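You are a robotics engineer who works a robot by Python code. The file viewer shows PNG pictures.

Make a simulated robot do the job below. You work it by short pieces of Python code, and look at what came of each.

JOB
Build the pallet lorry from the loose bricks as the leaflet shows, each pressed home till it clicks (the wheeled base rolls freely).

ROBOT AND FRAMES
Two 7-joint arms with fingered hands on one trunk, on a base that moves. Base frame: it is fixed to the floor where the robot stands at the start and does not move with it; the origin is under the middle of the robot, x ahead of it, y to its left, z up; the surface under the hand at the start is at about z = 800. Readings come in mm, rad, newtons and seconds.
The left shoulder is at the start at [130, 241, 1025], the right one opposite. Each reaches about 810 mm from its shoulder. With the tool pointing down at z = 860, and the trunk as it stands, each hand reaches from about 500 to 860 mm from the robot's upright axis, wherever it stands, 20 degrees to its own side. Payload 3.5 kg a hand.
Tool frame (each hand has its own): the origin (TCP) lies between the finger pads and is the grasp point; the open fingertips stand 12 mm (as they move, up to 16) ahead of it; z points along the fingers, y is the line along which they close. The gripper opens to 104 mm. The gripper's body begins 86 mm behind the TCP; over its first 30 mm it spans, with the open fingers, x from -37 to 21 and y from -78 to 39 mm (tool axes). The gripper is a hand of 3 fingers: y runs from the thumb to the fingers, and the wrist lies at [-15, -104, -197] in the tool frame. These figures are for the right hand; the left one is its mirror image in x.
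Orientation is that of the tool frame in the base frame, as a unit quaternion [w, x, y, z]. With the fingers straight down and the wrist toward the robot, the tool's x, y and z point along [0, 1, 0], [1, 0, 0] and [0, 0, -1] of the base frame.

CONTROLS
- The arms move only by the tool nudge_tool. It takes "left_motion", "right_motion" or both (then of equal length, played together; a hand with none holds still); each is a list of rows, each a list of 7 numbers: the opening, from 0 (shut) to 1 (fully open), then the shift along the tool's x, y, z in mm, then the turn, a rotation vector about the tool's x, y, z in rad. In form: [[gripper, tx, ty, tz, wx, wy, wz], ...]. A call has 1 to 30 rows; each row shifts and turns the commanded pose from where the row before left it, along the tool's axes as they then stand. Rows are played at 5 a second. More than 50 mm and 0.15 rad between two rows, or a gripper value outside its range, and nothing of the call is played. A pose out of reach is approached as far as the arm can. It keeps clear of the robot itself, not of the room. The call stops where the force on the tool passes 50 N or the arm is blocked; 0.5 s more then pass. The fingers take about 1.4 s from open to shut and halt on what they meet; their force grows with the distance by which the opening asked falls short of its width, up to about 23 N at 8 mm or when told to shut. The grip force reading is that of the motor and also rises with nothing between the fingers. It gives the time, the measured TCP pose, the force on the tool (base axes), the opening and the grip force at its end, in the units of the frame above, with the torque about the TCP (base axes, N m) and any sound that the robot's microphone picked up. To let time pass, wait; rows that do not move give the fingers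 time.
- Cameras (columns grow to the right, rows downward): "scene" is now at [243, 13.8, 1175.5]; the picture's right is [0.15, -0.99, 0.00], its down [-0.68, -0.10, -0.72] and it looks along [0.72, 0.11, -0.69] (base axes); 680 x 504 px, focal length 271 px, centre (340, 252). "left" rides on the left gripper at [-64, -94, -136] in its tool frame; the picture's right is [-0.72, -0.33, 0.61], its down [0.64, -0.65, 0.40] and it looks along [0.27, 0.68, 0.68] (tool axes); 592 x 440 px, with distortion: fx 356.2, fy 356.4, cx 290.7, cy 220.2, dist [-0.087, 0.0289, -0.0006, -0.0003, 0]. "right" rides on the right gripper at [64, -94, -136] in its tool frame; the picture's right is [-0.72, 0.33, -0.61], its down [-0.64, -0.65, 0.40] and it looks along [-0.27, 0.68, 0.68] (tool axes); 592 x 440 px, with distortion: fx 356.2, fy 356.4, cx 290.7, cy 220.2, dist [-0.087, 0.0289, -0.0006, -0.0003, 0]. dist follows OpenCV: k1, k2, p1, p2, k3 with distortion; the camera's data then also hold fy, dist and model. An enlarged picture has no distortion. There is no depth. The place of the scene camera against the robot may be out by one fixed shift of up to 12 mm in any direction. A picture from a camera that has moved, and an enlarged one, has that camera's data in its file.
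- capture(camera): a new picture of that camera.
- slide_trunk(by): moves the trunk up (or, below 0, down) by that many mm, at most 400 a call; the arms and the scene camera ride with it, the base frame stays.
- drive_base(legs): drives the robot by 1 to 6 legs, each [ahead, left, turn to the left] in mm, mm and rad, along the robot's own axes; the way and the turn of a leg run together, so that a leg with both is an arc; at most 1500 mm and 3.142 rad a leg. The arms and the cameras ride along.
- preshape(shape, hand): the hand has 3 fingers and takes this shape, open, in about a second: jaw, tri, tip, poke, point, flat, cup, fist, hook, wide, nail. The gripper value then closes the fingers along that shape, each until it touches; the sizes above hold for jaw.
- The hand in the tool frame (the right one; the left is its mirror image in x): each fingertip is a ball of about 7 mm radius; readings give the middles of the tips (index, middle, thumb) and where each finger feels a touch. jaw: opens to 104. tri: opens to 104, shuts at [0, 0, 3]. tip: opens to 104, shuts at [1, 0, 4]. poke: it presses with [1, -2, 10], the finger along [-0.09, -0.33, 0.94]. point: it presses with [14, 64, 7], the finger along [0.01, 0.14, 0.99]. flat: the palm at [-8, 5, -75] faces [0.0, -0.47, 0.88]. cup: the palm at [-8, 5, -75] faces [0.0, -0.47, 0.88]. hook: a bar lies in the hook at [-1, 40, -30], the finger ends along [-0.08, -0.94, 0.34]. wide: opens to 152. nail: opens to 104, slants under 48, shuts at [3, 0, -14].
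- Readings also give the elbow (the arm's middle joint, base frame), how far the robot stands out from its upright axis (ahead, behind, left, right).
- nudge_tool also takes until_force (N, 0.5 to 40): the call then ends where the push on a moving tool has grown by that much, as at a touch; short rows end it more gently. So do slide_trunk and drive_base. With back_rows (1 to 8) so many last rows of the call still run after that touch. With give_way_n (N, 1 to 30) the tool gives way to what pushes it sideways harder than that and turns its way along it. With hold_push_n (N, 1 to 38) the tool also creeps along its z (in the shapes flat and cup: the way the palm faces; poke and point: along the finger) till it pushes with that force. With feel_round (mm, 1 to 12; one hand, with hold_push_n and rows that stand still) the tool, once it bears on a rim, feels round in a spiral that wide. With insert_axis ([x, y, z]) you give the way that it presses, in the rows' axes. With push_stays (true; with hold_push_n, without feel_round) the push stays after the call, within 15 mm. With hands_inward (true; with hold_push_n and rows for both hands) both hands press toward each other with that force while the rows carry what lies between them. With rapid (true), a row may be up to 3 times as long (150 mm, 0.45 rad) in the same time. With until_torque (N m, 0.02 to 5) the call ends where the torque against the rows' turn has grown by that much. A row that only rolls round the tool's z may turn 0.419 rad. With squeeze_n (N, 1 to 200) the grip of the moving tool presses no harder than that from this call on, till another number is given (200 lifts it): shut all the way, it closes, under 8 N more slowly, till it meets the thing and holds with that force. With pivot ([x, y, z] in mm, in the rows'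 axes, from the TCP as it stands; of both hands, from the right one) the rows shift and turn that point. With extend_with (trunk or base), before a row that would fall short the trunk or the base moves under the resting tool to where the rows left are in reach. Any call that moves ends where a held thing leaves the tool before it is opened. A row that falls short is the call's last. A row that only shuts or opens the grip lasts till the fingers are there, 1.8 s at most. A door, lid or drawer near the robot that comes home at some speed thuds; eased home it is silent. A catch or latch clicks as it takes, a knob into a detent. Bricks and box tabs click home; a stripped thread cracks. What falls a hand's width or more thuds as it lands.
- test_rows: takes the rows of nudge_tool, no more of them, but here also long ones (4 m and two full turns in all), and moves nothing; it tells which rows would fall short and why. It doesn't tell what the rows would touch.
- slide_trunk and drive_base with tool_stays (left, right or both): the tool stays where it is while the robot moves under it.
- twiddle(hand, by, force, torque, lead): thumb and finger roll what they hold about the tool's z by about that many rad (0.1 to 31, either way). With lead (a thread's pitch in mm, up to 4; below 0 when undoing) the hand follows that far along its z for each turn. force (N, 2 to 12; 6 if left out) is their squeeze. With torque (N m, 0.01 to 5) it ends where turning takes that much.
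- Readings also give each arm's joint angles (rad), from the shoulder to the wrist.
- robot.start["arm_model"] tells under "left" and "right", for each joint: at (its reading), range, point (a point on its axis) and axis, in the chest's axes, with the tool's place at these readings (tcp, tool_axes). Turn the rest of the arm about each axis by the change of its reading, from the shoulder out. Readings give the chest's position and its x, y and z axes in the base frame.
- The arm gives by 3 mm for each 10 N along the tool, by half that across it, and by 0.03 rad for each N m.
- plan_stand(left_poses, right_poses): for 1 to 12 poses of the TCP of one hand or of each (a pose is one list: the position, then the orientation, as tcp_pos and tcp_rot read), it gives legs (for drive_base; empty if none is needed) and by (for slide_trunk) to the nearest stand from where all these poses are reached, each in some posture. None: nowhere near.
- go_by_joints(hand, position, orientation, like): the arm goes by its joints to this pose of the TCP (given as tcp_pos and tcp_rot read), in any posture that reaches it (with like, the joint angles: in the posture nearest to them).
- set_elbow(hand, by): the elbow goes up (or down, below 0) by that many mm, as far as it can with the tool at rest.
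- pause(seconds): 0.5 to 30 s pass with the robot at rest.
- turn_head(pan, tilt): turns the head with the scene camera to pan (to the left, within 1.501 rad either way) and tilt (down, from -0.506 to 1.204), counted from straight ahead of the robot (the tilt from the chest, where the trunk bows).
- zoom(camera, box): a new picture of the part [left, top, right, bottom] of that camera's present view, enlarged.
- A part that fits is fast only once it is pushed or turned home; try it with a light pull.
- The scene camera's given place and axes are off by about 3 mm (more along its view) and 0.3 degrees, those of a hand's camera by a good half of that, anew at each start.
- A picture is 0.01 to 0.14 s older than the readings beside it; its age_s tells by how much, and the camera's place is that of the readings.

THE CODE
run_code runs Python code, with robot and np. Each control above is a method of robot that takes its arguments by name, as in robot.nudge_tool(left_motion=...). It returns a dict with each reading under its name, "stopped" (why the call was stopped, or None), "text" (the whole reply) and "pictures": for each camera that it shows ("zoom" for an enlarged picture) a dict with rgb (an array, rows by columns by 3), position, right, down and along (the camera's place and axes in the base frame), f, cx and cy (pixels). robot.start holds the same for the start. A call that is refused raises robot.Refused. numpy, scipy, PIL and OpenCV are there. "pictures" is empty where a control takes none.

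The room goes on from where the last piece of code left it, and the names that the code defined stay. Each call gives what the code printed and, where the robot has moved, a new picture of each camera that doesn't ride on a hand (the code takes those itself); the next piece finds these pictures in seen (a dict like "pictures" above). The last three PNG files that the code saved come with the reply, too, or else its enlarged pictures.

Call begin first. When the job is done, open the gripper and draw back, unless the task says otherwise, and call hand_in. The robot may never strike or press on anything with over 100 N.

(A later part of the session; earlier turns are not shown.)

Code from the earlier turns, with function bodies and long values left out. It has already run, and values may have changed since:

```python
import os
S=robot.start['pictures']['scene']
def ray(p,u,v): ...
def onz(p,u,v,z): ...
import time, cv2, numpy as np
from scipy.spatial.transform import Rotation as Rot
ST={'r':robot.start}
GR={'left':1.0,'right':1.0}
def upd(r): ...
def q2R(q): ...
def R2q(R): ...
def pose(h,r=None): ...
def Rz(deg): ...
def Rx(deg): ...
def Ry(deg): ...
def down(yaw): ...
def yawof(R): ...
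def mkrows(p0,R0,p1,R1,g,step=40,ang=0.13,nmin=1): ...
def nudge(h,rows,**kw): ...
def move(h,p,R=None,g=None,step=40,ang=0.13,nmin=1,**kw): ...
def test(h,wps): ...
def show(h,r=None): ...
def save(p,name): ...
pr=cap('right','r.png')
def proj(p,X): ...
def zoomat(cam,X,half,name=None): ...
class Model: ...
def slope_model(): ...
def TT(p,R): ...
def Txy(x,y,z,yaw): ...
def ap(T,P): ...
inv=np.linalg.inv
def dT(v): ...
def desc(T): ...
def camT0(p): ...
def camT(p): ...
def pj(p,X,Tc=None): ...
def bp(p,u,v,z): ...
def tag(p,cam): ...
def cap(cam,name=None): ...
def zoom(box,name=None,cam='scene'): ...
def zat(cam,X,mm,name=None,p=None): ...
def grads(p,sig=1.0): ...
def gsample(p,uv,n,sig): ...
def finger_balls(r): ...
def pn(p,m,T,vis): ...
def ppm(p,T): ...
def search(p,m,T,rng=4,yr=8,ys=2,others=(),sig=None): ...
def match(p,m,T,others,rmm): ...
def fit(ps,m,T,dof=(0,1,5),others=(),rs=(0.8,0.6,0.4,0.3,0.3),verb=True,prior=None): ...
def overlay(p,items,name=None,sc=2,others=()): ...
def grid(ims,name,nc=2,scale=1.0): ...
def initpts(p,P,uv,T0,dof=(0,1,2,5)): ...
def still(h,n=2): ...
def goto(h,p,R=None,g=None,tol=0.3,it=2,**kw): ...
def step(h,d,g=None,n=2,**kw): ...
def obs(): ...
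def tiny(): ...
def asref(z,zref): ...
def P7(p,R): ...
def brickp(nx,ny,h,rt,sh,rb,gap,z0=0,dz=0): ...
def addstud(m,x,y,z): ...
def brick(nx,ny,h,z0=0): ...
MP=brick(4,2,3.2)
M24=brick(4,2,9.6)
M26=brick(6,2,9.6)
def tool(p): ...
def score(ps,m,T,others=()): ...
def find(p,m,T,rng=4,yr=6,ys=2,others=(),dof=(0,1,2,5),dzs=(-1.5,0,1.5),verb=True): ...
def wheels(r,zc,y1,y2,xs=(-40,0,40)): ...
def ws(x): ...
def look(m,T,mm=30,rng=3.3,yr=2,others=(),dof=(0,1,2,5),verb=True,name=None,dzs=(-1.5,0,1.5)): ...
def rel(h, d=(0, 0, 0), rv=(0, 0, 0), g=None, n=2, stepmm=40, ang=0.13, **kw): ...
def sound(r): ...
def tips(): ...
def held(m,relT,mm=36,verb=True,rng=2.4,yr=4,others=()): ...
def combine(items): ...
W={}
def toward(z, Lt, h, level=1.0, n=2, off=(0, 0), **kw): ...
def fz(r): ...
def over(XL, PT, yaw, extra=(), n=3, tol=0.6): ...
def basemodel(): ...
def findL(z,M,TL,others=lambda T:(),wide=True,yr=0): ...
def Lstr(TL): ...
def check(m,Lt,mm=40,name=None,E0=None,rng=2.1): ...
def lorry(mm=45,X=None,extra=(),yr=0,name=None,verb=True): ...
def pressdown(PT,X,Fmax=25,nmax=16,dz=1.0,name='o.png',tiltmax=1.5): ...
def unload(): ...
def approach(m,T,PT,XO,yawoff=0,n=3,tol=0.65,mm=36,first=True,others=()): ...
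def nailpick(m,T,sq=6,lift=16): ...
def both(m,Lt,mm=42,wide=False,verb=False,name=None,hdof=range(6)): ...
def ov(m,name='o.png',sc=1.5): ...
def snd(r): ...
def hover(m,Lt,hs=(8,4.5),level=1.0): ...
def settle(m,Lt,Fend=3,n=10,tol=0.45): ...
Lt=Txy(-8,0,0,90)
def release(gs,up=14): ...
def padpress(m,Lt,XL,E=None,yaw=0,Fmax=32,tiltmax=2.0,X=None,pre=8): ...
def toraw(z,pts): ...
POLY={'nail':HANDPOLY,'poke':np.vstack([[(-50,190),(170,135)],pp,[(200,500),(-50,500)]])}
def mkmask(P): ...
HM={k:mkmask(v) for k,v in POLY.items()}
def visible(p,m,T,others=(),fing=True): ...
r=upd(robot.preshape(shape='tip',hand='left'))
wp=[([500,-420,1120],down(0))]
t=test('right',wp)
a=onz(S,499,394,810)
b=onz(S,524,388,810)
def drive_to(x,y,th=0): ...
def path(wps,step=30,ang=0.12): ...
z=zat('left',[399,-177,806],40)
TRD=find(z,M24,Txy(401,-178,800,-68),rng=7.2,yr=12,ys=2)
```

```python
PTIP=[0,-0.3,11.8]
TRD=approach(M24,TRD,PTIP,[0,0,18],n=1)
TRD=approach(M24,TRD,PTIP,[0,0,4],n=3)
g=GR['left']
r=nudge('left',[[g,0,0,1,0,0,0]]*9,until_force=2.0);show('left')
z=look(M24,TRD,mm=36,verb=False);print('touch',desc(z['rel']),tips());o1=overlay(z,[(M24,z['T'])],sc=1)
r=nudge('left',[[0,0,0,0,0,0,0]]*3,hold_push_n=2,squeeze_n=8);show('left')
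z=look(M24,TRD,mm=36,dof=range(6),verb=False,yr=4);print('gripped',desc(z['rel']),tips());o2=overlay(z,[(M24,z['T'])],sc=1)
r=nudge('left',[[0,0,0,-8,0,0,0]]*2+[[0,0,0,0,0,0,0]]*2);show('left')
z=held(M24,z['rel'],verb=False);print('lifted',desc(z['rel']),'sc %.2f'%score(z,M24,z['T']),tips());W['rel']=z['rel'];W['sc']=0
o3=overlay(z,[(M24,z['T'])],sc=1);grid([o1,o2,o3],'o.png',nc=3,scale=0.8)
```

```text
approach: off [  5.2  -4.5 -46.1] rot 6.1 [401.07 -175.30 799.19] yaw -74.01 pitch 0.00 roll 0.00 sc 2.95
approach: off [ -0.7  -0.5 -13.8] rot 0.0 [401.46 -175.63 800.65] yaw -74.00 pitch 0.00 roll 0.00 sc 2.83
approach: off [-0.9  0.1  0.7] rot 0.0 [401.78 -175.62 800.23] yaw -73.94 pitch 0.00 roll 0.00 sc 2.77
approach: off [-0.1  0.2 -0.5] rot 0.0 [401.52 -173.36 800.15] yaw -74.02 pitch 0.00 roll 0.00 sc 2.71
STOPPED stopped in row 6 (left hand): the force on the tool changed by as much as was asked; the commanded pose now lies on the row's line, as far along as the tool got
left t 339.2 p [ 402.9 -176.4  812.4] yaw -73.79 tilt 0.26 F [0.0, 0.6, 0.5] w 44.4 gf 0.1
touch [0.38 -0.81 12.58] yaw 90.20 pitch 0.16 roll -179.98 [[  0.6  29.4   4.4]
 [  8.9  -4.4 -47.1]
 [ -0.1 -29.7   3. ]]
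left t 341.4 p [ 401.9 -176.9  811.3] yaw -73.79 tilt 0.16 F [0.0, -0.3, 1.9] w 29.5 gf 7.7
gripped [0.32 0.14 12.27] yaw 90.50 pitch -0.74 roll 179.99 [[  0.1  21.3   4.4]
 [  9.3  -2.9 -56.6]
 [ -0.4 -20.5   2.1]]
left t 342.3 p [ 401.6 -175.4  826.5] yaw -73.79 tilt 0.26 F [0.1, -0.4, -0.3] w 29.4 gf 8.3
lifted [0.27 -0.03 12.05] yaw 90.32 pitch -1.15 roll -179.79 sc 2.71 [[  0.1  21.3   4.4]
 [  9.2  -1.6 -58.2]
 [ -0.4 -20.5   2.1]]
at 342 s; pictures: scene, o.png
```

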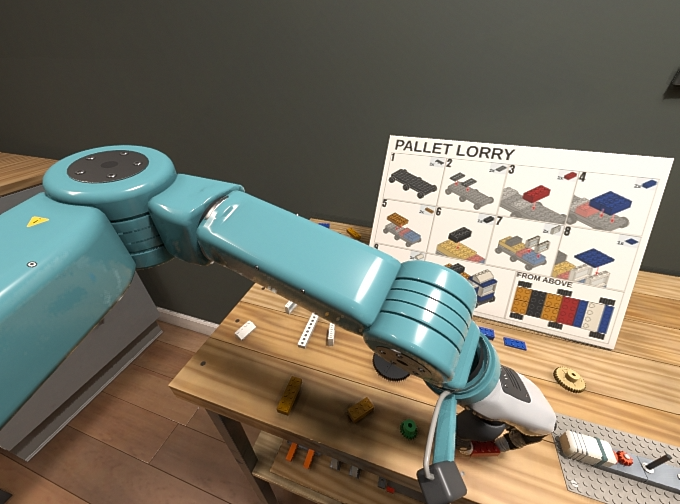

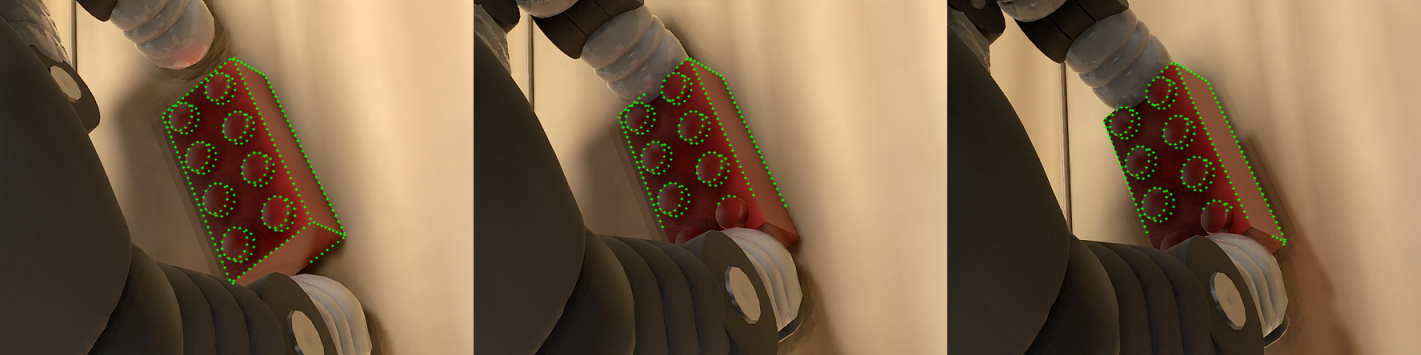

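```python
pp=toraw(z,[(60,0),(130,120),(160,280),(200,298),(310,278),(385,288),(425,340),(432,444)])
POLY['tip']=np.vstack([[(-50,190),(170,135)],pp,[(330,500),(-50,500)]]);HM['tip']=mkmask(POLY['tip'])
rel('left',[0,0,60],stepmm=15,n=0)
path([([470,-50,910],down(-50)),([540,80,920],down(-20))],step=25,ang=0.1)
z=held(M24,W['rel'],verb=False);print(desc(z['rel']));W['rel']=z['rel']
drive_to(80,0)
def tohover(Lt,h=22,yaw=0):
    G=W['TL']@Lt;Rg=W['TL'][:3,:3]@down(90+yaw);pg=G[:3,3]+[0,0,h]-Rg@W['rel'][:3,3]
    path([(pg+[0,0,35],Rg),(pg,Rg)],step=20,ang=0.1)
Lt=Txy(8,0,0,90);tohover(Lt)
z=both(M24,Lt,wide=True,name='o.png');print(desc(W['rel']))
```

```text
left t 347.5 p [541.9  79.6 917.9] yaw -19.79 tilt 0.34 F [-0.3, 0.3, 0.0] w 29.4 gf 8.3
[-0.26 -0.00 12.23] yaw 88.58 pitch -0.79 roll 179.75
drive None [82.5, -3.7, 0.01] []
left t 352.5 p [757.9 132.1 851.1] yaw -1.62 tilt 0.23 F [0.0, -1.0, -0.1] w 30.2 gf 7.7
seat err [0.77 2.04 23.29] yaw 0.02 pitch -0.05 roll 0.45 | sc 2.79 2.71 | L 758.0 138.7 815.9 -91.76 F [0.0, -1.0, -0.1]
[0.48 -0.37 11.69] yaw 90.04 pitch 0.10 roll -179.49
at 353 s; pictures: scene, o.png
```

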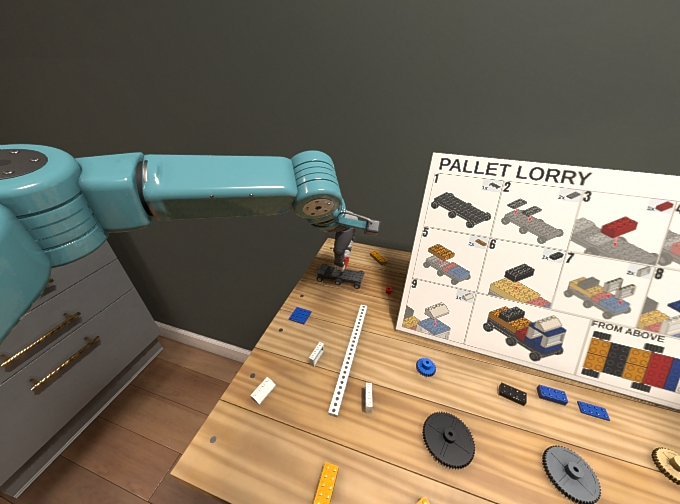

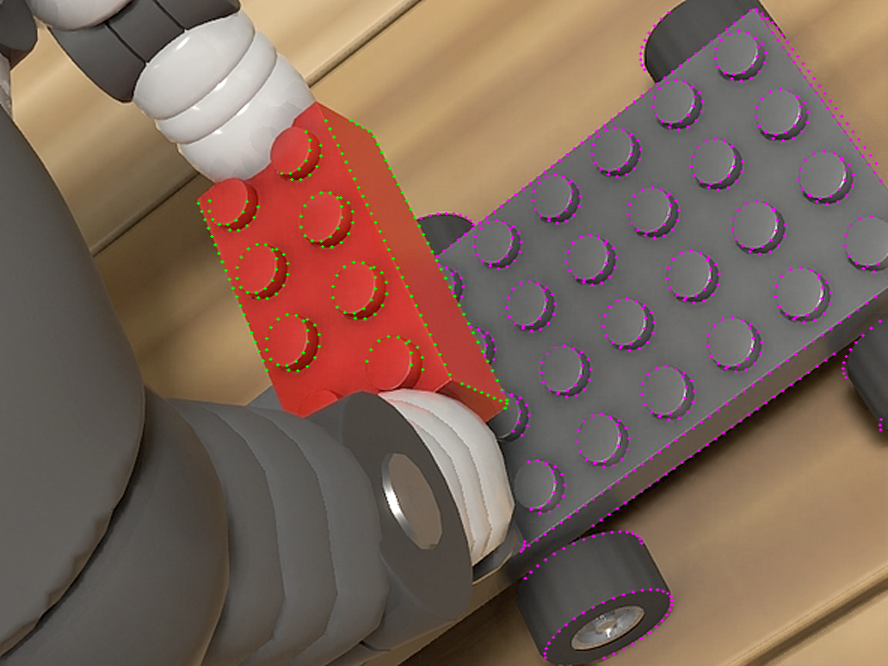

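```python
lib14=r'''
def settle(m,Lt,hc=1.7,bias=(0,0),Fend=3,n=16,tol=0.4):
    z=W['z'];bias=np.array(bias,float)
    for i in range(n):
        E=z['E'];h=E[2,3];F=ST['r']['left_ft_force'][2];b=bias if h>2.2 else bias*0
        e=E[:2,3]-b;lat=np.abs(e).max()
        if F>Fend or h<0.3: break
        if h>hc+0.3:
            ht=max(h-2.5,hc+0.9) if (lat>tol or h>hc+2.0) else h-1.3
            yawerr=abs(np.degrees(np.arctan2(E[1,0],E[0,0])))
            if lat<=tol and yawerr<0.7: r=rel('left',[0,0,ht-h],n=3)
            else: r=toward(z,Lt,ht,level=0,n=3,off=b)
        else:
            d=-(W['TL']@Lt)[:3,:2]@e if lat>0.45 else np.zeros(3)
            r=rel('left',d+[0,0,-1 if h<3.5 else -1.6],n=3)
        if snd(r): print(snd(r))
        z=both(m,Lt)
        if W['sc']<2.2 or z['scL']<2.2: ov(m);raise Exception('poor fit')
    ov(m);return z
'''
open('lib14.py','w').write(lib14); exec(lib14)
z=hover(M24,Lt,hs=(9,6))
z=settle(M24,Lt,hc=3.2,bias=(0,-0.25))
```

```text
seat err [-0.81 -0.21 9.46] yaw 0.11 pitch -0.07 roll -0.04 | sc 2.80 2.68 | L 758.8 137.8 815.8 -91.80 F [0.2, 0.4, -0.5]
seat err [0.20 0.07 5.24] yaw 0.07 pitch -0.14 roll -0.04 | sc 2.81 2.66 | L 757.9 138.9 816.5 -91.70 F [-1.4, 0.3, -0.6]
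seat err [0.14 -0.02 4.19] yaw 0.04 pitch -0.18 roll -0.07 | sc 2.81 2.65 | L 758.5 139.3 815.6 -91.72 F [-0.4, 0.0, -0.1]
seat err [0.09 -0.04 2.86] yaw 0.09 pitch 0.01 roll -0.04 | sc 2.83 2.66 | L 757.9 139.2 815.0 -91.70 F [-0.8, 0.2, 0.4]
seat err [0.21 0.01 1.60] yaw 0.04 pitch -0.19 roll 0.01 | sc 2.85 2.67 | L 758.4 138.8 816.2 -91.76 F [0.1, -0.6, 0.3]
seat err [0.14 0.09 1.24] yaw 0.10 pitch -0.07 roll 0.35 | sc 2.85 2.67 | L 758.3 139.2 814.9 -91.69 F [0.3, 0.6, 1.2]
seat err [0.19 0.11 1.12] yaw 0.07 pitch -0.28 roll 0.34 | sc 2.85 2.67 | L 758.5 139.3 816.5 -92.09 F [0.6, -0.1, 1.7]
seat err [0.18 0.10 1.10] yaw 0.07 pitch -0.20 roll 0.40 | sc 2.85 2.65 | L 758.6 139.2 816.5 -92.09 F [0.7, -0.1, 3.2]
at 360 s; pictures: scene, o.png
```

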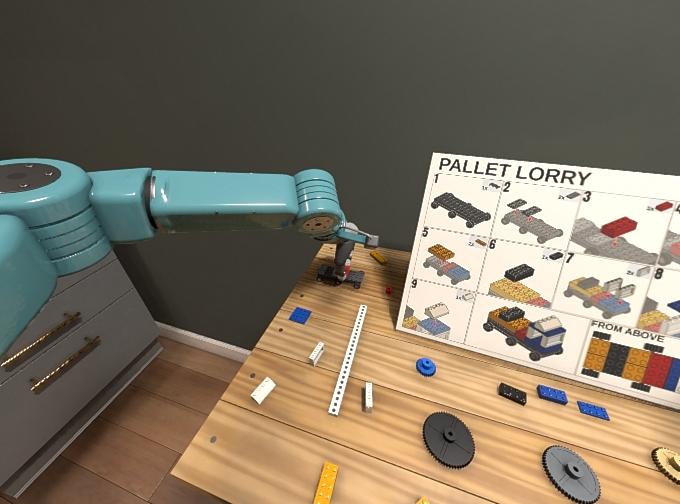

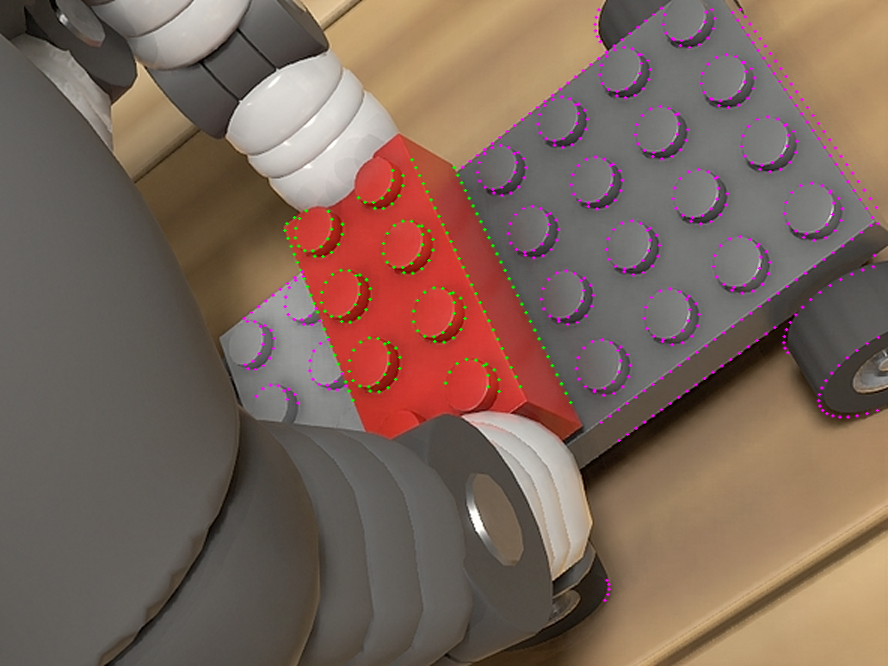

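```python
lib15=r'''
def pressdown(PT,X,Fmax=25,nmax=16,dz=1.0,name='o.png',tiltmax=1.5,rollmax=2.5,M=None):
    T6=W['TL'].copy();clicked=0;M=M or W['ML'];pt0=None
    for i in range(nmax):
        r=rel('left',[0,0,-dz],n=3);z=zat('left',ap(W['TL'],X),46)
        Tr=T6 if i==0 else tool(z)@last
        oc=W['occ'](Tr)
        T6=find(z,M,Tr,rng=2.4,yr=0,ys=1,dof=range(6),verb=False,dzs=(-0.7,0.7),others=oc)
        T7=fit(z,M,Tr,range(6),oc,rs=(1.6,1.3,1,0.8,0.6,0.4,0.3),verb=False)
        c=[T6,T7,T6@Txy(8,0,0,0),T6@Txy(-8,0,0,0)];s=[score(z,M,t,W['occ'](t)) for t in c];T6=c[int(np.argmax(s))];sc=max(s)
        last=inv(tool(z))@T6;pt=ap(inv(T6)@tool(z),PT);pt0=pt if pt0 is None else pt0
        e=Rot.from_matrix(T6[:3,:3]).as_euler('ZYX',degrees=True)
        print(i,'F',np.array(r['left_ft_force']),'pt',np.round(pt,1),'L %.1f %.1f yaw %.1f tilt %.1f %.1f'%(T6[0,3],T6[1,3],*e),'sc %.2f'%sc,snd(r))
        if 'click' in r['text']: clicked+=1
        if clicked or r['left_ft_force'][2]>Fmax or max(abs(e[1]),abs(e[2]))>tiltmax or r['stopped'] or sc<2.2 or abs(pt[0]-pt0[0])>rollmax: break
    W['z']=z;W['T6']=T6;W['TL']=Txy(T6[0,3],T6[1,3],815.7,e[0]);W['clicked']=clicked
    if name: overlay(z,[(M,T6)],name,sc=1.2)
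    print(tips().tolist())
    return r
PT0=[0,-0.5,11.8]
def padpress(m,Lt,XL,PT,E=None,yaw=0,Fmax=36,tiltmax=2.0,X=None,pre=8,g=0,sq=12,nmax=22):
    E=Txy(0,0,1.25,0) if E is None else E
    ex=[(m,Lt@E)];W['occ']=lambda T:[(m,T@Lt@E)]
    if GR['left']!=g: nudge('left',[[g,0,0,0,0,0,0]]*4,squeeze_n=sq)
    print(tips().tolist())
    over(np.array(XL)+[0,0,pre],PT,yaw,extra=ex,n=1)
    over(np.array(XL)+[0,0,2.5],PT,yaw,extra=ex,n=3)
    X=[XL[0]+8,0,XL[2]/2] if X is None else X
    return pressdown(PT,X,Fmax=Fmax,nmax=nmax,dz=2.0,tiltmax=tiltmax)
def unload():
    F=ST['r']['left_ft_force'][2];d=max(F/1.3-3,0)
    if d>0:
        r=rel('left',[0,0,d],stepmm=2.5,n=1)
        if snd(r): print(snd(r))
    r=rel('left',[0,0,10],stepmm=1,n=1)
    if snd(r): print(snd(r))
    r=rel('left',[0,0,10]);show('left')
'''
open('lib15.py','w').write(lib15); exec(lib15)
release([0.32,0.36,0.40,0.42],up=22)
z=check(M24,Lt)
if np.abs(z['E'][:2,3]).max()<0.8: r=padpress(M24,Lt,[8,0,1.25+11.3],PT0)
```

```text
left t 363.7 p [759.1 130.5 850.2] yaw -1.70 tilt 0.49 F [0.1, 0.2, 0.4] w 44.5 gf 0.1
on lorry [0.17 0.09 1.10] yaw 0.10 pitch -0.05 roll 0.18 | z if centred 1.38 (miss 0.02) | sc 2.81 2.64 | L 757.4 140.4 816.4 -92.05
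[[-1.5, 3.1, 4.2], [8.8, -3.2, -51.3], [0.1, -6.7, 3.1]]
over: off [-0.067  0.63  -1.534]
over: off [-0.064  0.363 -5.553]
over: off [ 0.185  0.636 -0.444]
over: off [ 0.438 -0.41   0.465]
0 F [ 0.6  0.4 -0.1] pt [ 7.1 -0.5 13.3] L 757.2 139.8 yaw -91.8 tilt 0.2 0.1 sc 2.66 []
1 F [-0.7 -0.2  3.3] pt [ 7.4  0.4 12.2] L 757.6 138.8 yaw -92.0 tilt 0.1 0.1 sc 2.66 []
2 F [0.2 0.2 5. ] pt [ 7.9  0.7 12. ] L 757.6 138.9 yaw -91.9 tilt 0.1 0.2 sc 2.66 []
3 F [0.8 0.8 8.1] pt [ 8.1  1.  11.8] L 757.6 139.7 yaw -91.9 tilt 0.2 0.1 sc 2.66 []
4 F [ 1.6  0.9 10.3] pt [ 8.4  1.2 11.4] L 758.3 139.1 yaw -92.0 tilt 0.2 0.1 sc 2.69 []
5 F [ 1.   0.8 11.5] pt [ 8.3  1.2 11.3] L 758.3 138.8 yaw -91.9 tilt 0.2 0.1 sc 2.66 []
6 F [ 0.2  0.5 15.4] pt [ 8.3  1.4 11.1] L 757.7 139.0 yaw -91.9 tilt 0.1 0.1 sc 2.66 []
7 F [ 1.3 -0.2 18.8] pt [ 8.3  1.5 10.9] L 757.7 139.3 yaw -91.9 tilt 0.1 0.1 sc 2.67 []
8 F [ 0.5 -0.2 20.8] pt [ 8.3  1.8 10.7] L 758.2 138.6 yaw -91.9 tilt 0.1 0.1 sc 2.67 []
9 F [ 1.4  0.3 24. ] pt [ 8.3  2.  10.6] L 758.2 138.5 yaw -91.9 tilt 0.0 0.1 sc 2.66 []
10 F [ 0.4  0.8 25.8] pt [ 8.4  2.1 10.5] L 757.9 137.9 yaw -92.0 tilt 0.0 0.1 sc 2.67 []
11 F [ 0.1  0.5 28.5] pt [ 8.3  2.2 10.4] L 758.3 137.9 yaw -92.0 tilt 0.2 0.2 sc 2.68 []
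12 F [-1.1  0.1 33.8] pt [ 8.3  2.4 10.4] L 757.1 136.7 yaw -92.1 tilt 0.2 0.1 sc 2.66 []
13 F [-1.  -0.6 37.4] pt [ 8.3  2.4 10.3] L 757.8 138.0 yaw -92.0 tilt 0.2 0.1 sc 2.66 []
[[-3.9, 1.4, 3.3], [8.5, -3.2, -58.8], [0.1, -7.1, 3.4]]
at 382 s; pictures: scene, o.png
```

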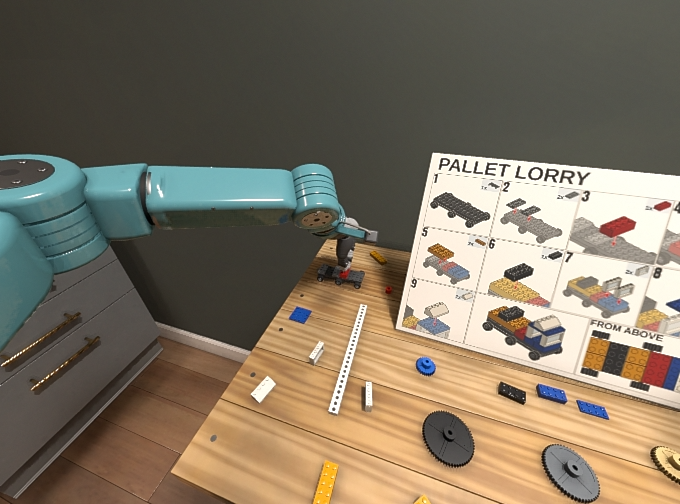

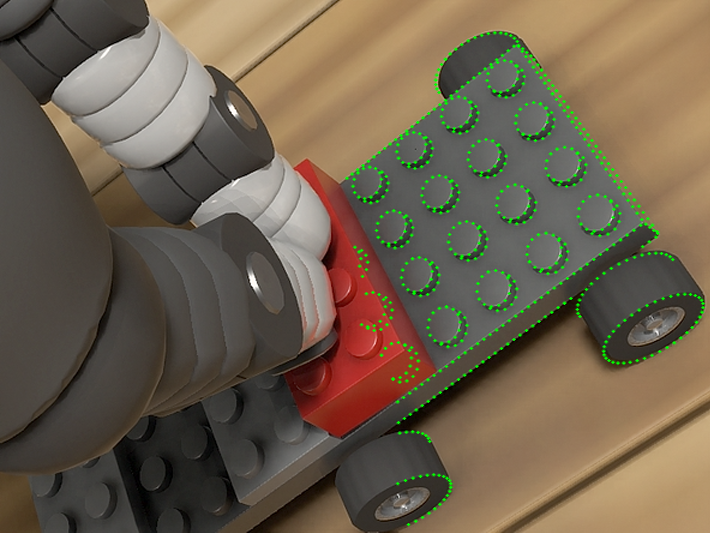

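```python
r=still('left',5);print(snd(r),r['left_ft_force'])
unload()
r=rel('left',[-4,8,4],g=0.45,n=4)
z=check(M24,Lt,name='o.png',mm=36)
```

```text
[] [-1.2, -0.2, 35.8]
left t 388.4 p [757.2 131.2 860.1] yaw -2.11 tilt 0.11 F [0.4, 0.7, -0.1] w 0.1 gf 11.6
on lorry [0.19 0.12 0.15] yaw 0.08 pitch -0.25 roll 4.08 | z if centred 0.52 (miss 0.01) | sc 2.88 2.68 | L 758.2 140.3 816.4 -92.15
at 390 s; pictures: scene, o.png
```

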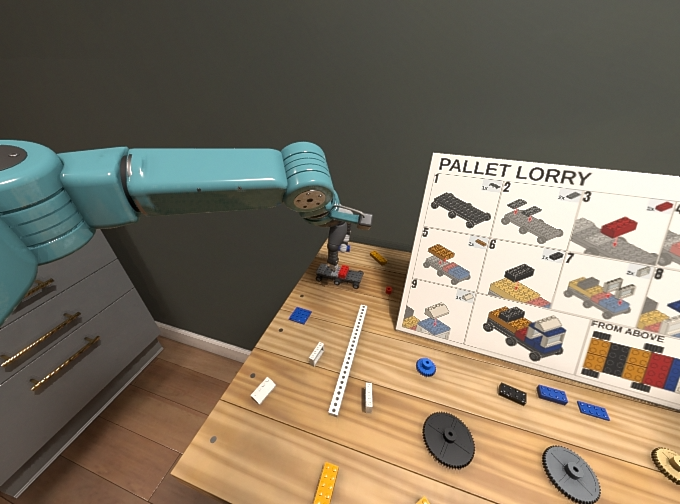

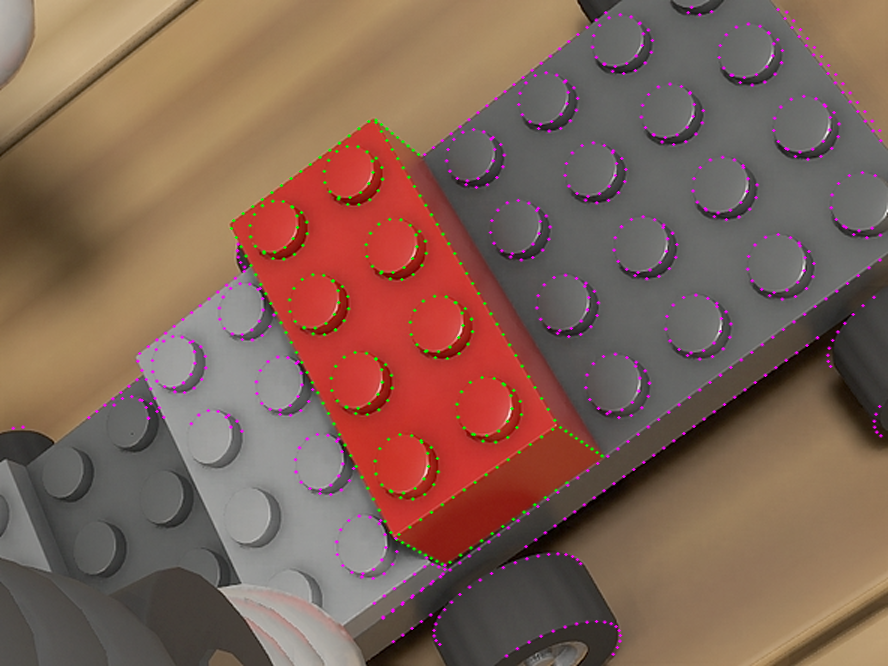

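```python
PT0=[-1.0,-1.8,11.8]
r=padpress(M24,Lt,[4,0,0.6+11.3],PT0,E=z['E'])
```

```text
[[-7.4, -2.6, 2.5], [8.9, -4.0, -53.2], [3.9, 1.8, 0.3]]
over: off [  5.188  -3.338 -14.588]
over: off [ 0.041  0.33  -6.372]
over: off [-0.93   0.095  0.472]
over: off [ 0.02   0.318 -0.505]
0 F [0.2 0.3 0.1] pt [ 4.3 -0.1 12.7] L 757.3 141.9 yaw -92.0 tilt 0.0 0.1 sc 2.68 []
1 F [-0.1  0.6 -0.5] pt [ 4.2 -0.  10.7] L 757.3 140.1 yaw -92.0 tilt 0.2 0.1 sc 2.68 []
2 F [-0.4 -0.3  3.3] pt [ 4.2  0.1 10.5] L 757.3 139.9 yaw -92.0 tilt 0.1 0.1 sc 2.67 []
3 F [ 2.4 -0.3  5.1] pt [ 4.3  0.1 10.4] L 757.6 139.9 yaw -92.0 tilt 0.2 0.1 sc 2.66 []
4 F [ 0.7 -0.1  7. ] pt [ 4.2  0.4 10.3] L 757.6 140.3 yaw -92.0 tilt 0.2 0.1 sc 2.68 []
5 F [ 1.4  0.5 11. ] pt [ 4.2  0.8 10.1] L 758.7 140.2 yaw -91.9 tilt 0.2 0.0 sc 2.66 []
6 F [ 1.3  0.3 13.6] pt [ 4.2  0.8 10. ] L 758.7 140.0 yaw -91.9 tilt 0.2 0.1 sc 2.65 []
7 F [ 1.5  0.1 16.2] pt [4.1 1.1 9.9] L 757.9 137.6 yaw -92.1 tilt 0.1 0.0 sc 2.67 []
8 F [ 1.2 -1.2 18.9] pt [3.5 1.5 9.3] L 757.7 137.8 yaw -92.0 tilt 0.2 0.1 sc 2.70 ['heard: click']
[[-3.2, -2.1, 2.3], [8.5, -4.1, -48.1], [7.3, -1.5, 2.1]]
at 437 s; pictures: scene, o.png
```

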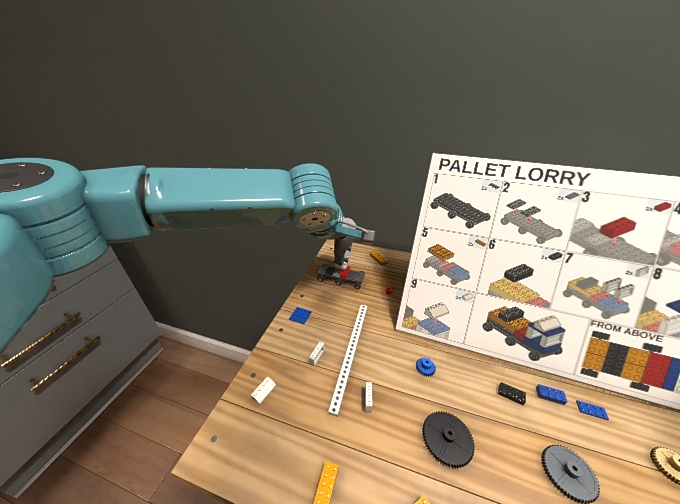

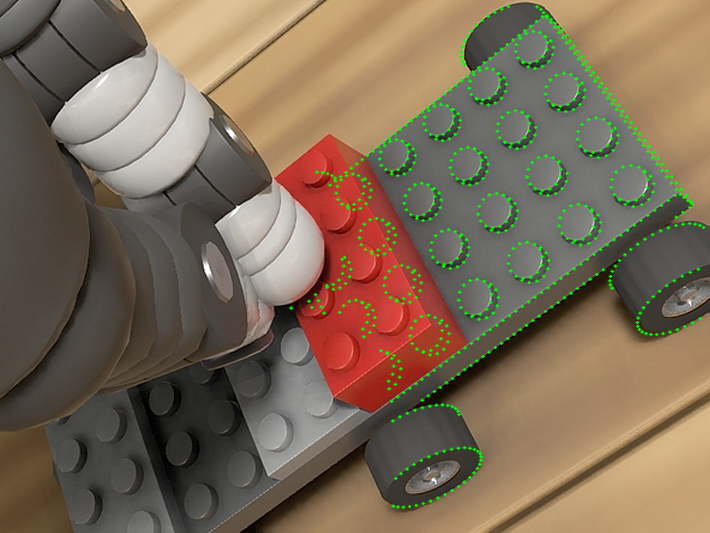

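```python
unload()
r=rel('left',[-4,8,4],g=0.45,n=4)
z=check(M24,Lt,mm=40);o1=overlay(z,[(M24,W['Tp']),(W['ML'],W['TL'])],sc=1)
W['parts'].append((M24,Lt));W['ML']=combine(W['parts'])
path([([800,175,885],down(-15))])
z=zat('left',[862,158,806],40);TB1=find(z,M24,Txy(861,158,800,95),rng=7.2,yr=16,ys=2);o2=overlay(z,[(M24,TB1)],sc=1)
z=zat('left',[850,70,806],50);TO1=find(z,M26,Txy(850,69,800,45),rng=7.2,yr=24,ys=2);o3=overlay(z,[(M26,TO1)],sc=1)
grid([o1,o2,o3,cap('left')],'o.png')
```

```text
left t 443.7 p [757.7 137.4 855.5] yaw -2.11 tilt 0.11 F [-0.2, -0.6, -0.8] w 0.0 gf 12.1
on lorry [0.07 0.03 -0.08] yaw 0.14 pitch 0.20 roll 0.24 | z if centred 0.05 (miss 0.00) | sc 2.85 2.71 | L 757.8 141.0 815.9 -91.99
left t 446.7 p [798.7 173.9 884.3] yaw -15.11 tilt 0.26 F [-0.3, 0.1, -0.4] w 43.9 gf 0.1
[864.38 159.12 800.71] yaw 97.27 pitch 0.00 roll 0.00 n 298/321 med 0.031
[846.55 70.35 800.00] yaw 44.17 pitch 0.00 roll 0.00 n 455/479 med 0.044
at 447 s; pictures: scene, o.png
```

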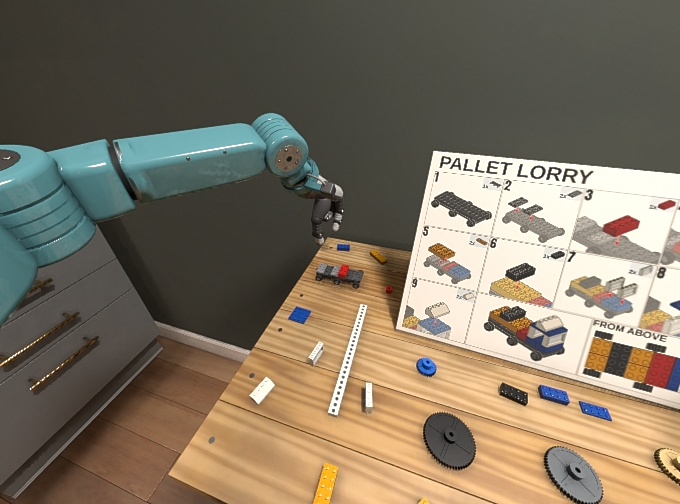

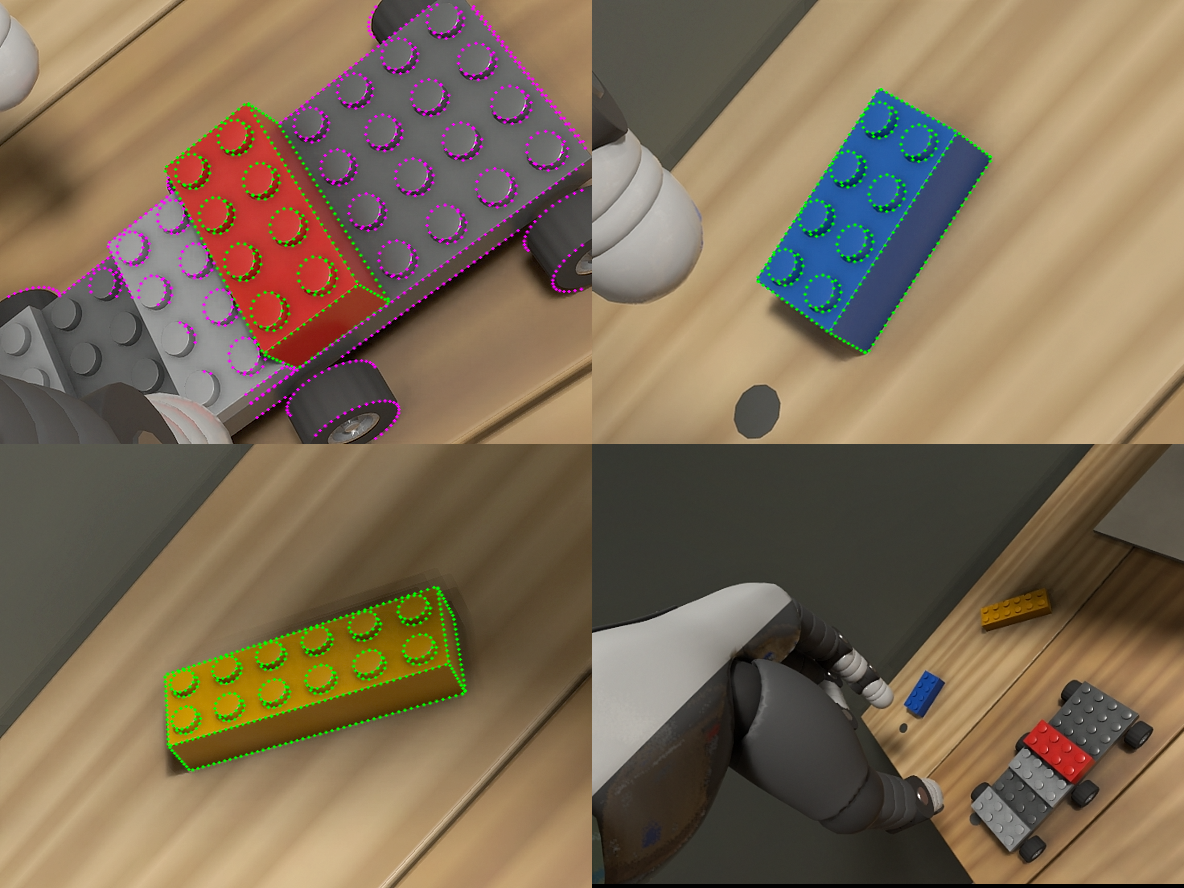

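```python
print('wall foot',onz(S,200,313,0),onz(S,160,302,0),'cabinet',onz(S,150,310,0),onz(S,35,442,0))
p=cap('left');print('table far edge',bp(p,400,120,800),bp(p,490,15,800),'leaflet foot',bp(p,502,86,800),bp(p,590,114,800))
for name,(pp_,yw) in dict(blue_end=([864,159,812],-83),blue_side=([864,159,812],7),or_side=([846,70,812],-46),or_end=([846,70,812],44),lorry90=([758,165,830],-92),lorry90f=([758,100,850],-92),lorryp90=([758,165,830],88)).items():
    print(name,test('left',[(np.array(pp_)+[0,0,60],down(yw)),(pp_,down(yw))]).split('\n')[0])
    print('   ',robot.plan_stand(left_poses=[P7(pp_,down(yw)),P7(np.array(pp_)+[0,0,50],down(yw))])['text'].replace('\n',' '))
tiny()
```

```text
wall foot [912.197 836.534   0.   ] [ 943.738 1080.279    0.   ] cabinet [ 890.249 1099.757    0.   ] [ 310.899 1141.68     0.   ]
table far edge [896.848  41.179 800.   ] [888.75  -69.669 800.   ] leaflet foot [838.305  -9.326 800.   ] [777.251  -4.095 800.   ]
blue_end left hand would fall short: row 2, 3 (row 2: the arm is stretched; short by 29.0 mm and 0.471 rad; no clear posture reaches the last pose from here; it does with the base 200.0 mm ahead and 0.0 to the left; with extend_with the robot looks for a place from which the rows are in reach)
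    legs: [[75.0, 75.0, 0.0], [0.0, 0.0, -1.047]] by: 0.0
blue_side every row is in reach
    legs: [[0.0, 0.0, -0.524]] by: 0.0
or_side every row is in reach
    legs: [[0.0, 0.0, -0.524]] by: -100.0
or_end left hand would fall short: row 2, 3 (row 2: the arm is stretched; short by 10.0 mm and 0.087 rad; the last pose is in reach with the trunk moved by -50.0 mm; with extend_with the robot looks for a place from which the rows are in reach)
    legs: [[0.0, 0.0, -0.524]] by: 0.0
lorry90 every row is in reach
    legs: [[0.0, 75.0, 0.0], [0.0, 0.0, -0.524]] by: 0.0
lorry90f every row is in reach
    legs: [[0.0, 0.0, -0.524]] by: -100.0
lorryp90 every row is in reach
    legs: [[0.0, 0.0, -0.524]] by: 0.0
at 447 s; pictures: scene, t.png
```

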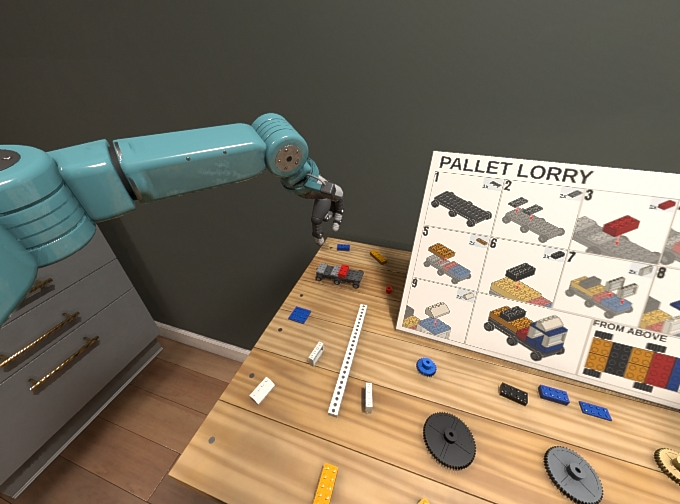

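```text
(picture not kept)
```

```python
zz=zoom([150,280,270,370],'z.png')
```

```text
at 447 s; pictures: z.png
```

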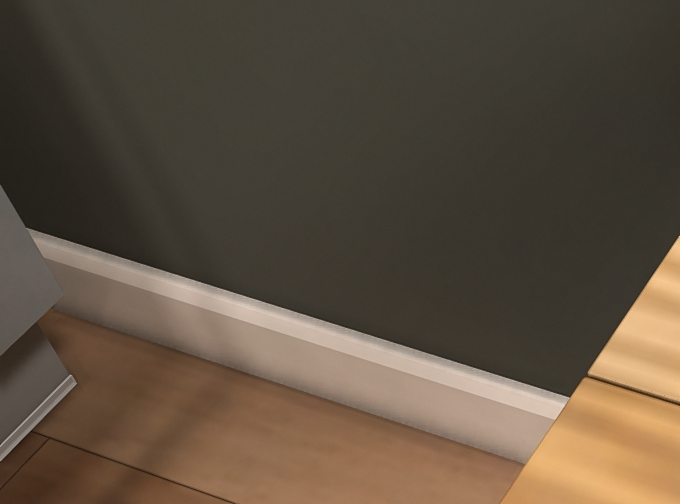

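```python
a=bp(zz,55,312,0);b=bp(zz,522,464,0);print(a,b);d=(a-b)/(a-b)[1];print('skirting x at y=159',b+d*(159-b[1]),'at y=0',b+d*(0-b[1]))
tiny()
```

```text
[ 967.497 1171.216    0.   ] [936.843 662.546   0.   ]
skirting x at y=159 [906.497 159.      0.   ] at y=0 [896.915   0.      0.   ]
at 447 s; pictures: t.png
```

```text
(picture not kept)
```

```python
path([([700,170,920],down(-30))])
drive_to(90,40,-0.6)
show('left');print(ST['r']['stands out'])
upd(robot.turn_head(pan=0.75,tilt=0.62))
def lean(yaw,a): return down(yaw)@Ry(a)
Rb=lean(-83,12);print('tool z',Rb[:,2],'wrist',Rb@[15,-104,-197],'cam',Rb@[-64,-94,-136])
print(test('left',[([760,170,910],down(-60)),([850,160,880],Rb),([864,159,812],Rb)]))
tiny()
```

```text
left t 448.7 p [698.7 172.1 922.9] yaw -29.90 tilt 0.16 F [0.0, -0.8, -0.2] w 43.9 gf 0.0
drive None [86.5, 38.8, -0.591] []
left t 459.3 p [ 696.5 -164.6  921. ] yaw -64.12 tilt 0.34 F [0.9, 0.0, 0.1] w 46.2 gf 0.0
[667.0, 240.0, 509.0, 595.0]
tool z [ 0.206  0.025 -0.978] wrist [-38.765 100.021 195.814] cam [-101.656   82.224  119.722]
every row is in reach
left fingertips at the last pose, as now bent (base frame): [[868.0, 129.0, 809.0], [862.0, 163.0, 862.0], [861.0, 191.0, 810.0]]
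at 461 s; pictures: scene, t.png
```

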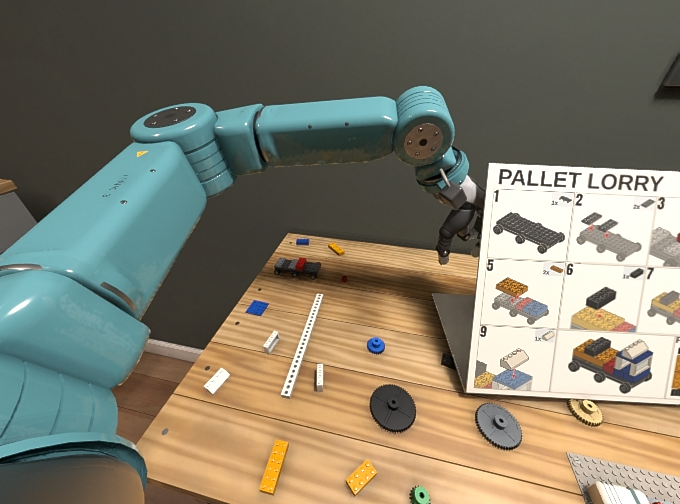

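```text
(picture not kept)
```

```python
print(ST['r']['text'][-300:])
a=cap('left');b=cap('scene')
upd(robot.turn_head(pan=0.2,tilt=0.65));c=cap('scene')
grid([a,c],'o.png')
print('corner',bp(b,467,393,800),'foot',bp(b,432,294,800))
```

```text
04.1, 1084.8]
trunk travel left (down, up): [-124.0, 630.0]
robot x, y, heading: [86.5, 38.8, -0.591]
stands out: [667.0, 240.0, 509.0, 595.0]
chest position: [180.7, -22.1, 1029.9]
chest axes: [[0.7881, -0.5324, -0.309], [0.5598, 0.8286, 0.0], [0.256, -0.173, 0.9511]]
head pan, tilt: [0.749, 0.621]
corner [ 533.685 -178.594  800.   ] foot [ 731.459 -152.931  800.   ]
at 462 s; pictures: scene, o.png
```

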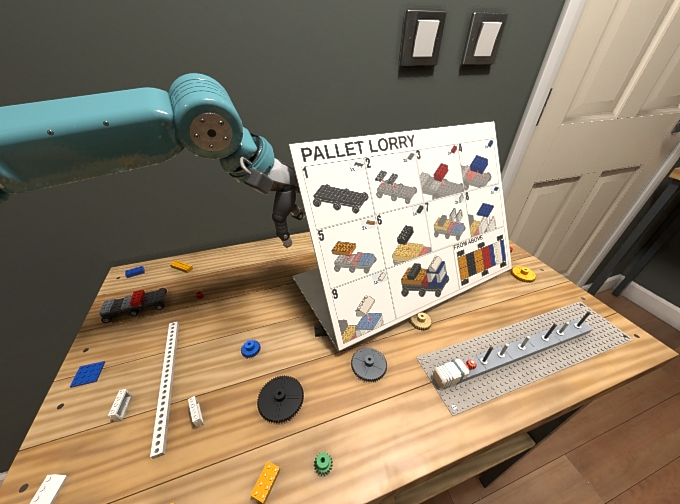

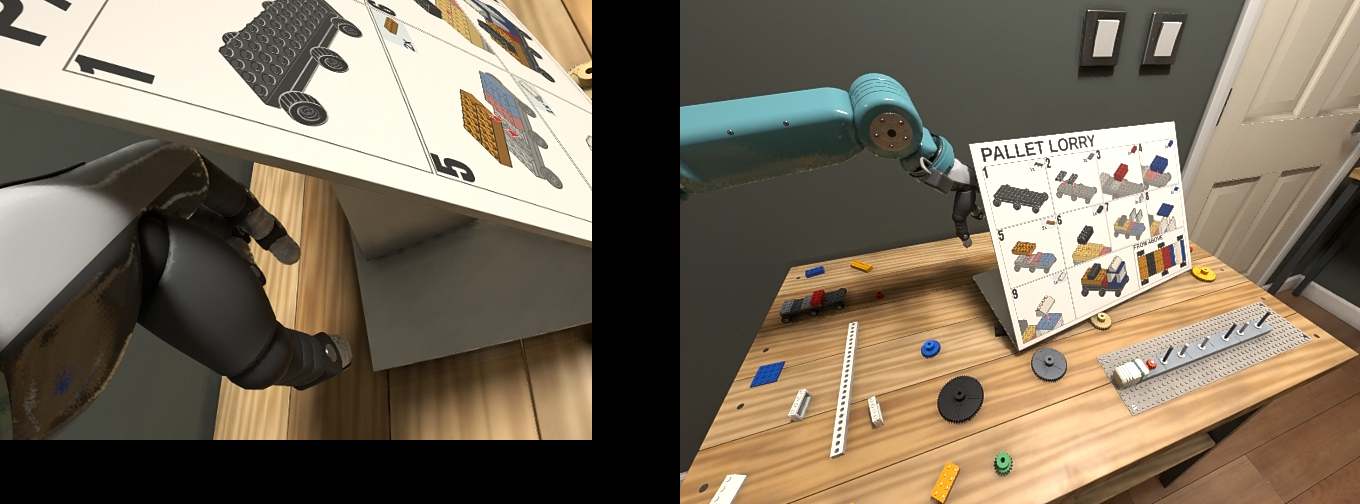

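```python
z1=zoom([270,250,410,385]);z2=zoom([390,220,560,345]);z3=zoom([220,120,340,260])
grid([z1,z2,z3,cap('right')],'o.png')
print(z1['rgb'].shape)
```

```text
(504, 680, 3)
at 462 s; pictures: o.png
```

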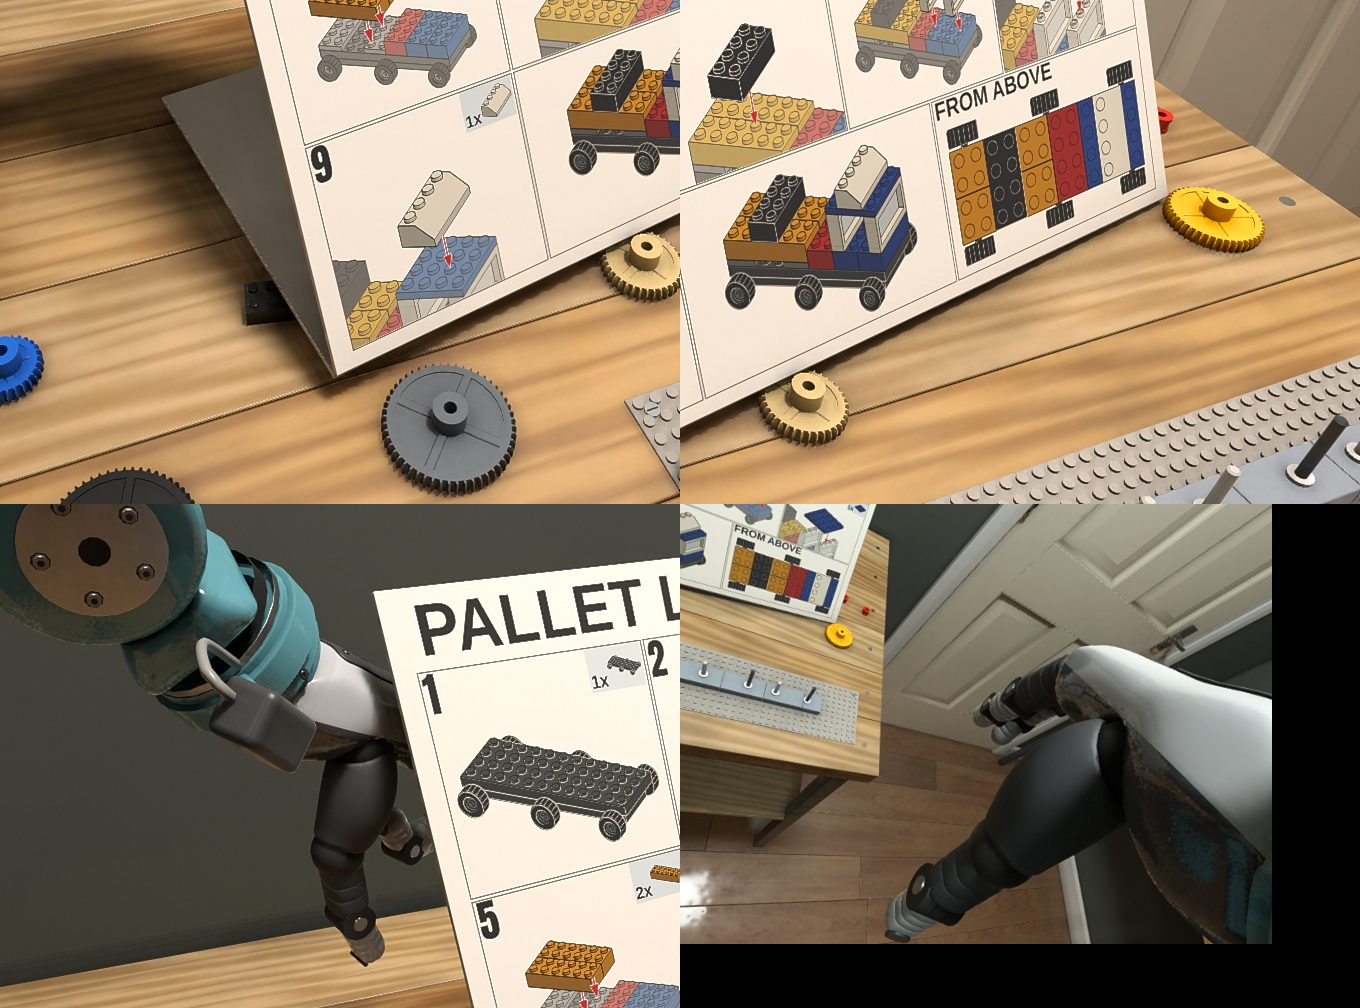

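```python
r=rel('left',[8,30,0],stepmm=5,until_force=3,n=0);show('left')
r=rel('left',[12,100,0],stepmm=10,until_force=3,n=0);show('left')
still('left')
S0=tag(S,'scene');pr0=dict(pr,cam='right',r=robot.start)
c=cap('scene');c2=cap('right')
print(sorted(os.listdir('.'))[:12])
for n,(u,v) in dict(tan=(583,321),grey=(509,331),blackg=(419,319),blueg=(401,273),blueplate=(530,292),green=(445,380),or24=(397,366),spool=(368,219)).items(): print('start',n,bp(S0,u,v,804))
print('start red spools',bp(pr0,366,416,805),bp(pr0,379,434,805))
for n,(u,v) in dict(tan=(421,321),grey=(369,364),blackg=(280,399),blueg=(250,348),yellow=(524,273),green=(323,463),or24=(265,483),spool=(200,295)).items(): print('now',n,bp(c,u,v,804))
print('now red spools',bp(c2,166,94,805),bp(c2,186,106,805),'yellow',bp(c2,159,131,804))
save(cv2.resize(pr['rgb'][330:440,330:450],None,fx=5,fy=5,interpolation=cv2.INTER_CUBIC),'o.png')
```

```text
left t 463.8 p [ 705.8 -134.8  921.2] yaw -64.12 tilt 0.36 F [-0.5, 0.4, 0.0] w 45.9 gf 0.0
left t 468.4 p [716.  -33.9 923.1] yaw -64.12 tilt 0.34 F [0.8, 0.3, 0.1] w 45.9 gf 0.1
['.link', '.mark', '.new', '.shown', 'b1.png', 'b2.png', 'b3.png', 'g1.png', 'g2.png', 'l.png', 'leaf.png', 'lib1.py']
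start tan [ 531.514 -327.595  804.   ]
start grey [ 495.572 -207.737  804.   ]
start blackg [496.343 -73.571 804.   ]
start blueg [590.726 -46.472 804.   ]
start blueplate [ 579.816 -265.474  804.   ]
start green [ 406.313 -102.341  804.   ]
start or24 [415.61  -39.297 804.   ]
start spool [746.7   26.23 804.  ]
start red spools [ 630.633 -593.58   805.   ] [ 617.425 -631.569  805.   ]
now tan [ 529.169 -329.297  804.   ]
now grey [ 492.561 -208.554  804.   ]
now blackg [493.691 -73.545 804.   ]
now blueg [589.306 -46.931 804.   ]
now yellow [ 549.96  -605.693  804.   ]
now green [ 404.44  -103.404  804.   ]
now or24 [412.005 -38.677 804.   ]
now spool [744.111  25.709 804.   ]
now red spools [ 632.479 -598.96   805.   ] [ 621.712 -635.4    805.   ] yellow [ 549.324 -590.268  804.   ]
at 469 s; pictures: scene, o.png
```

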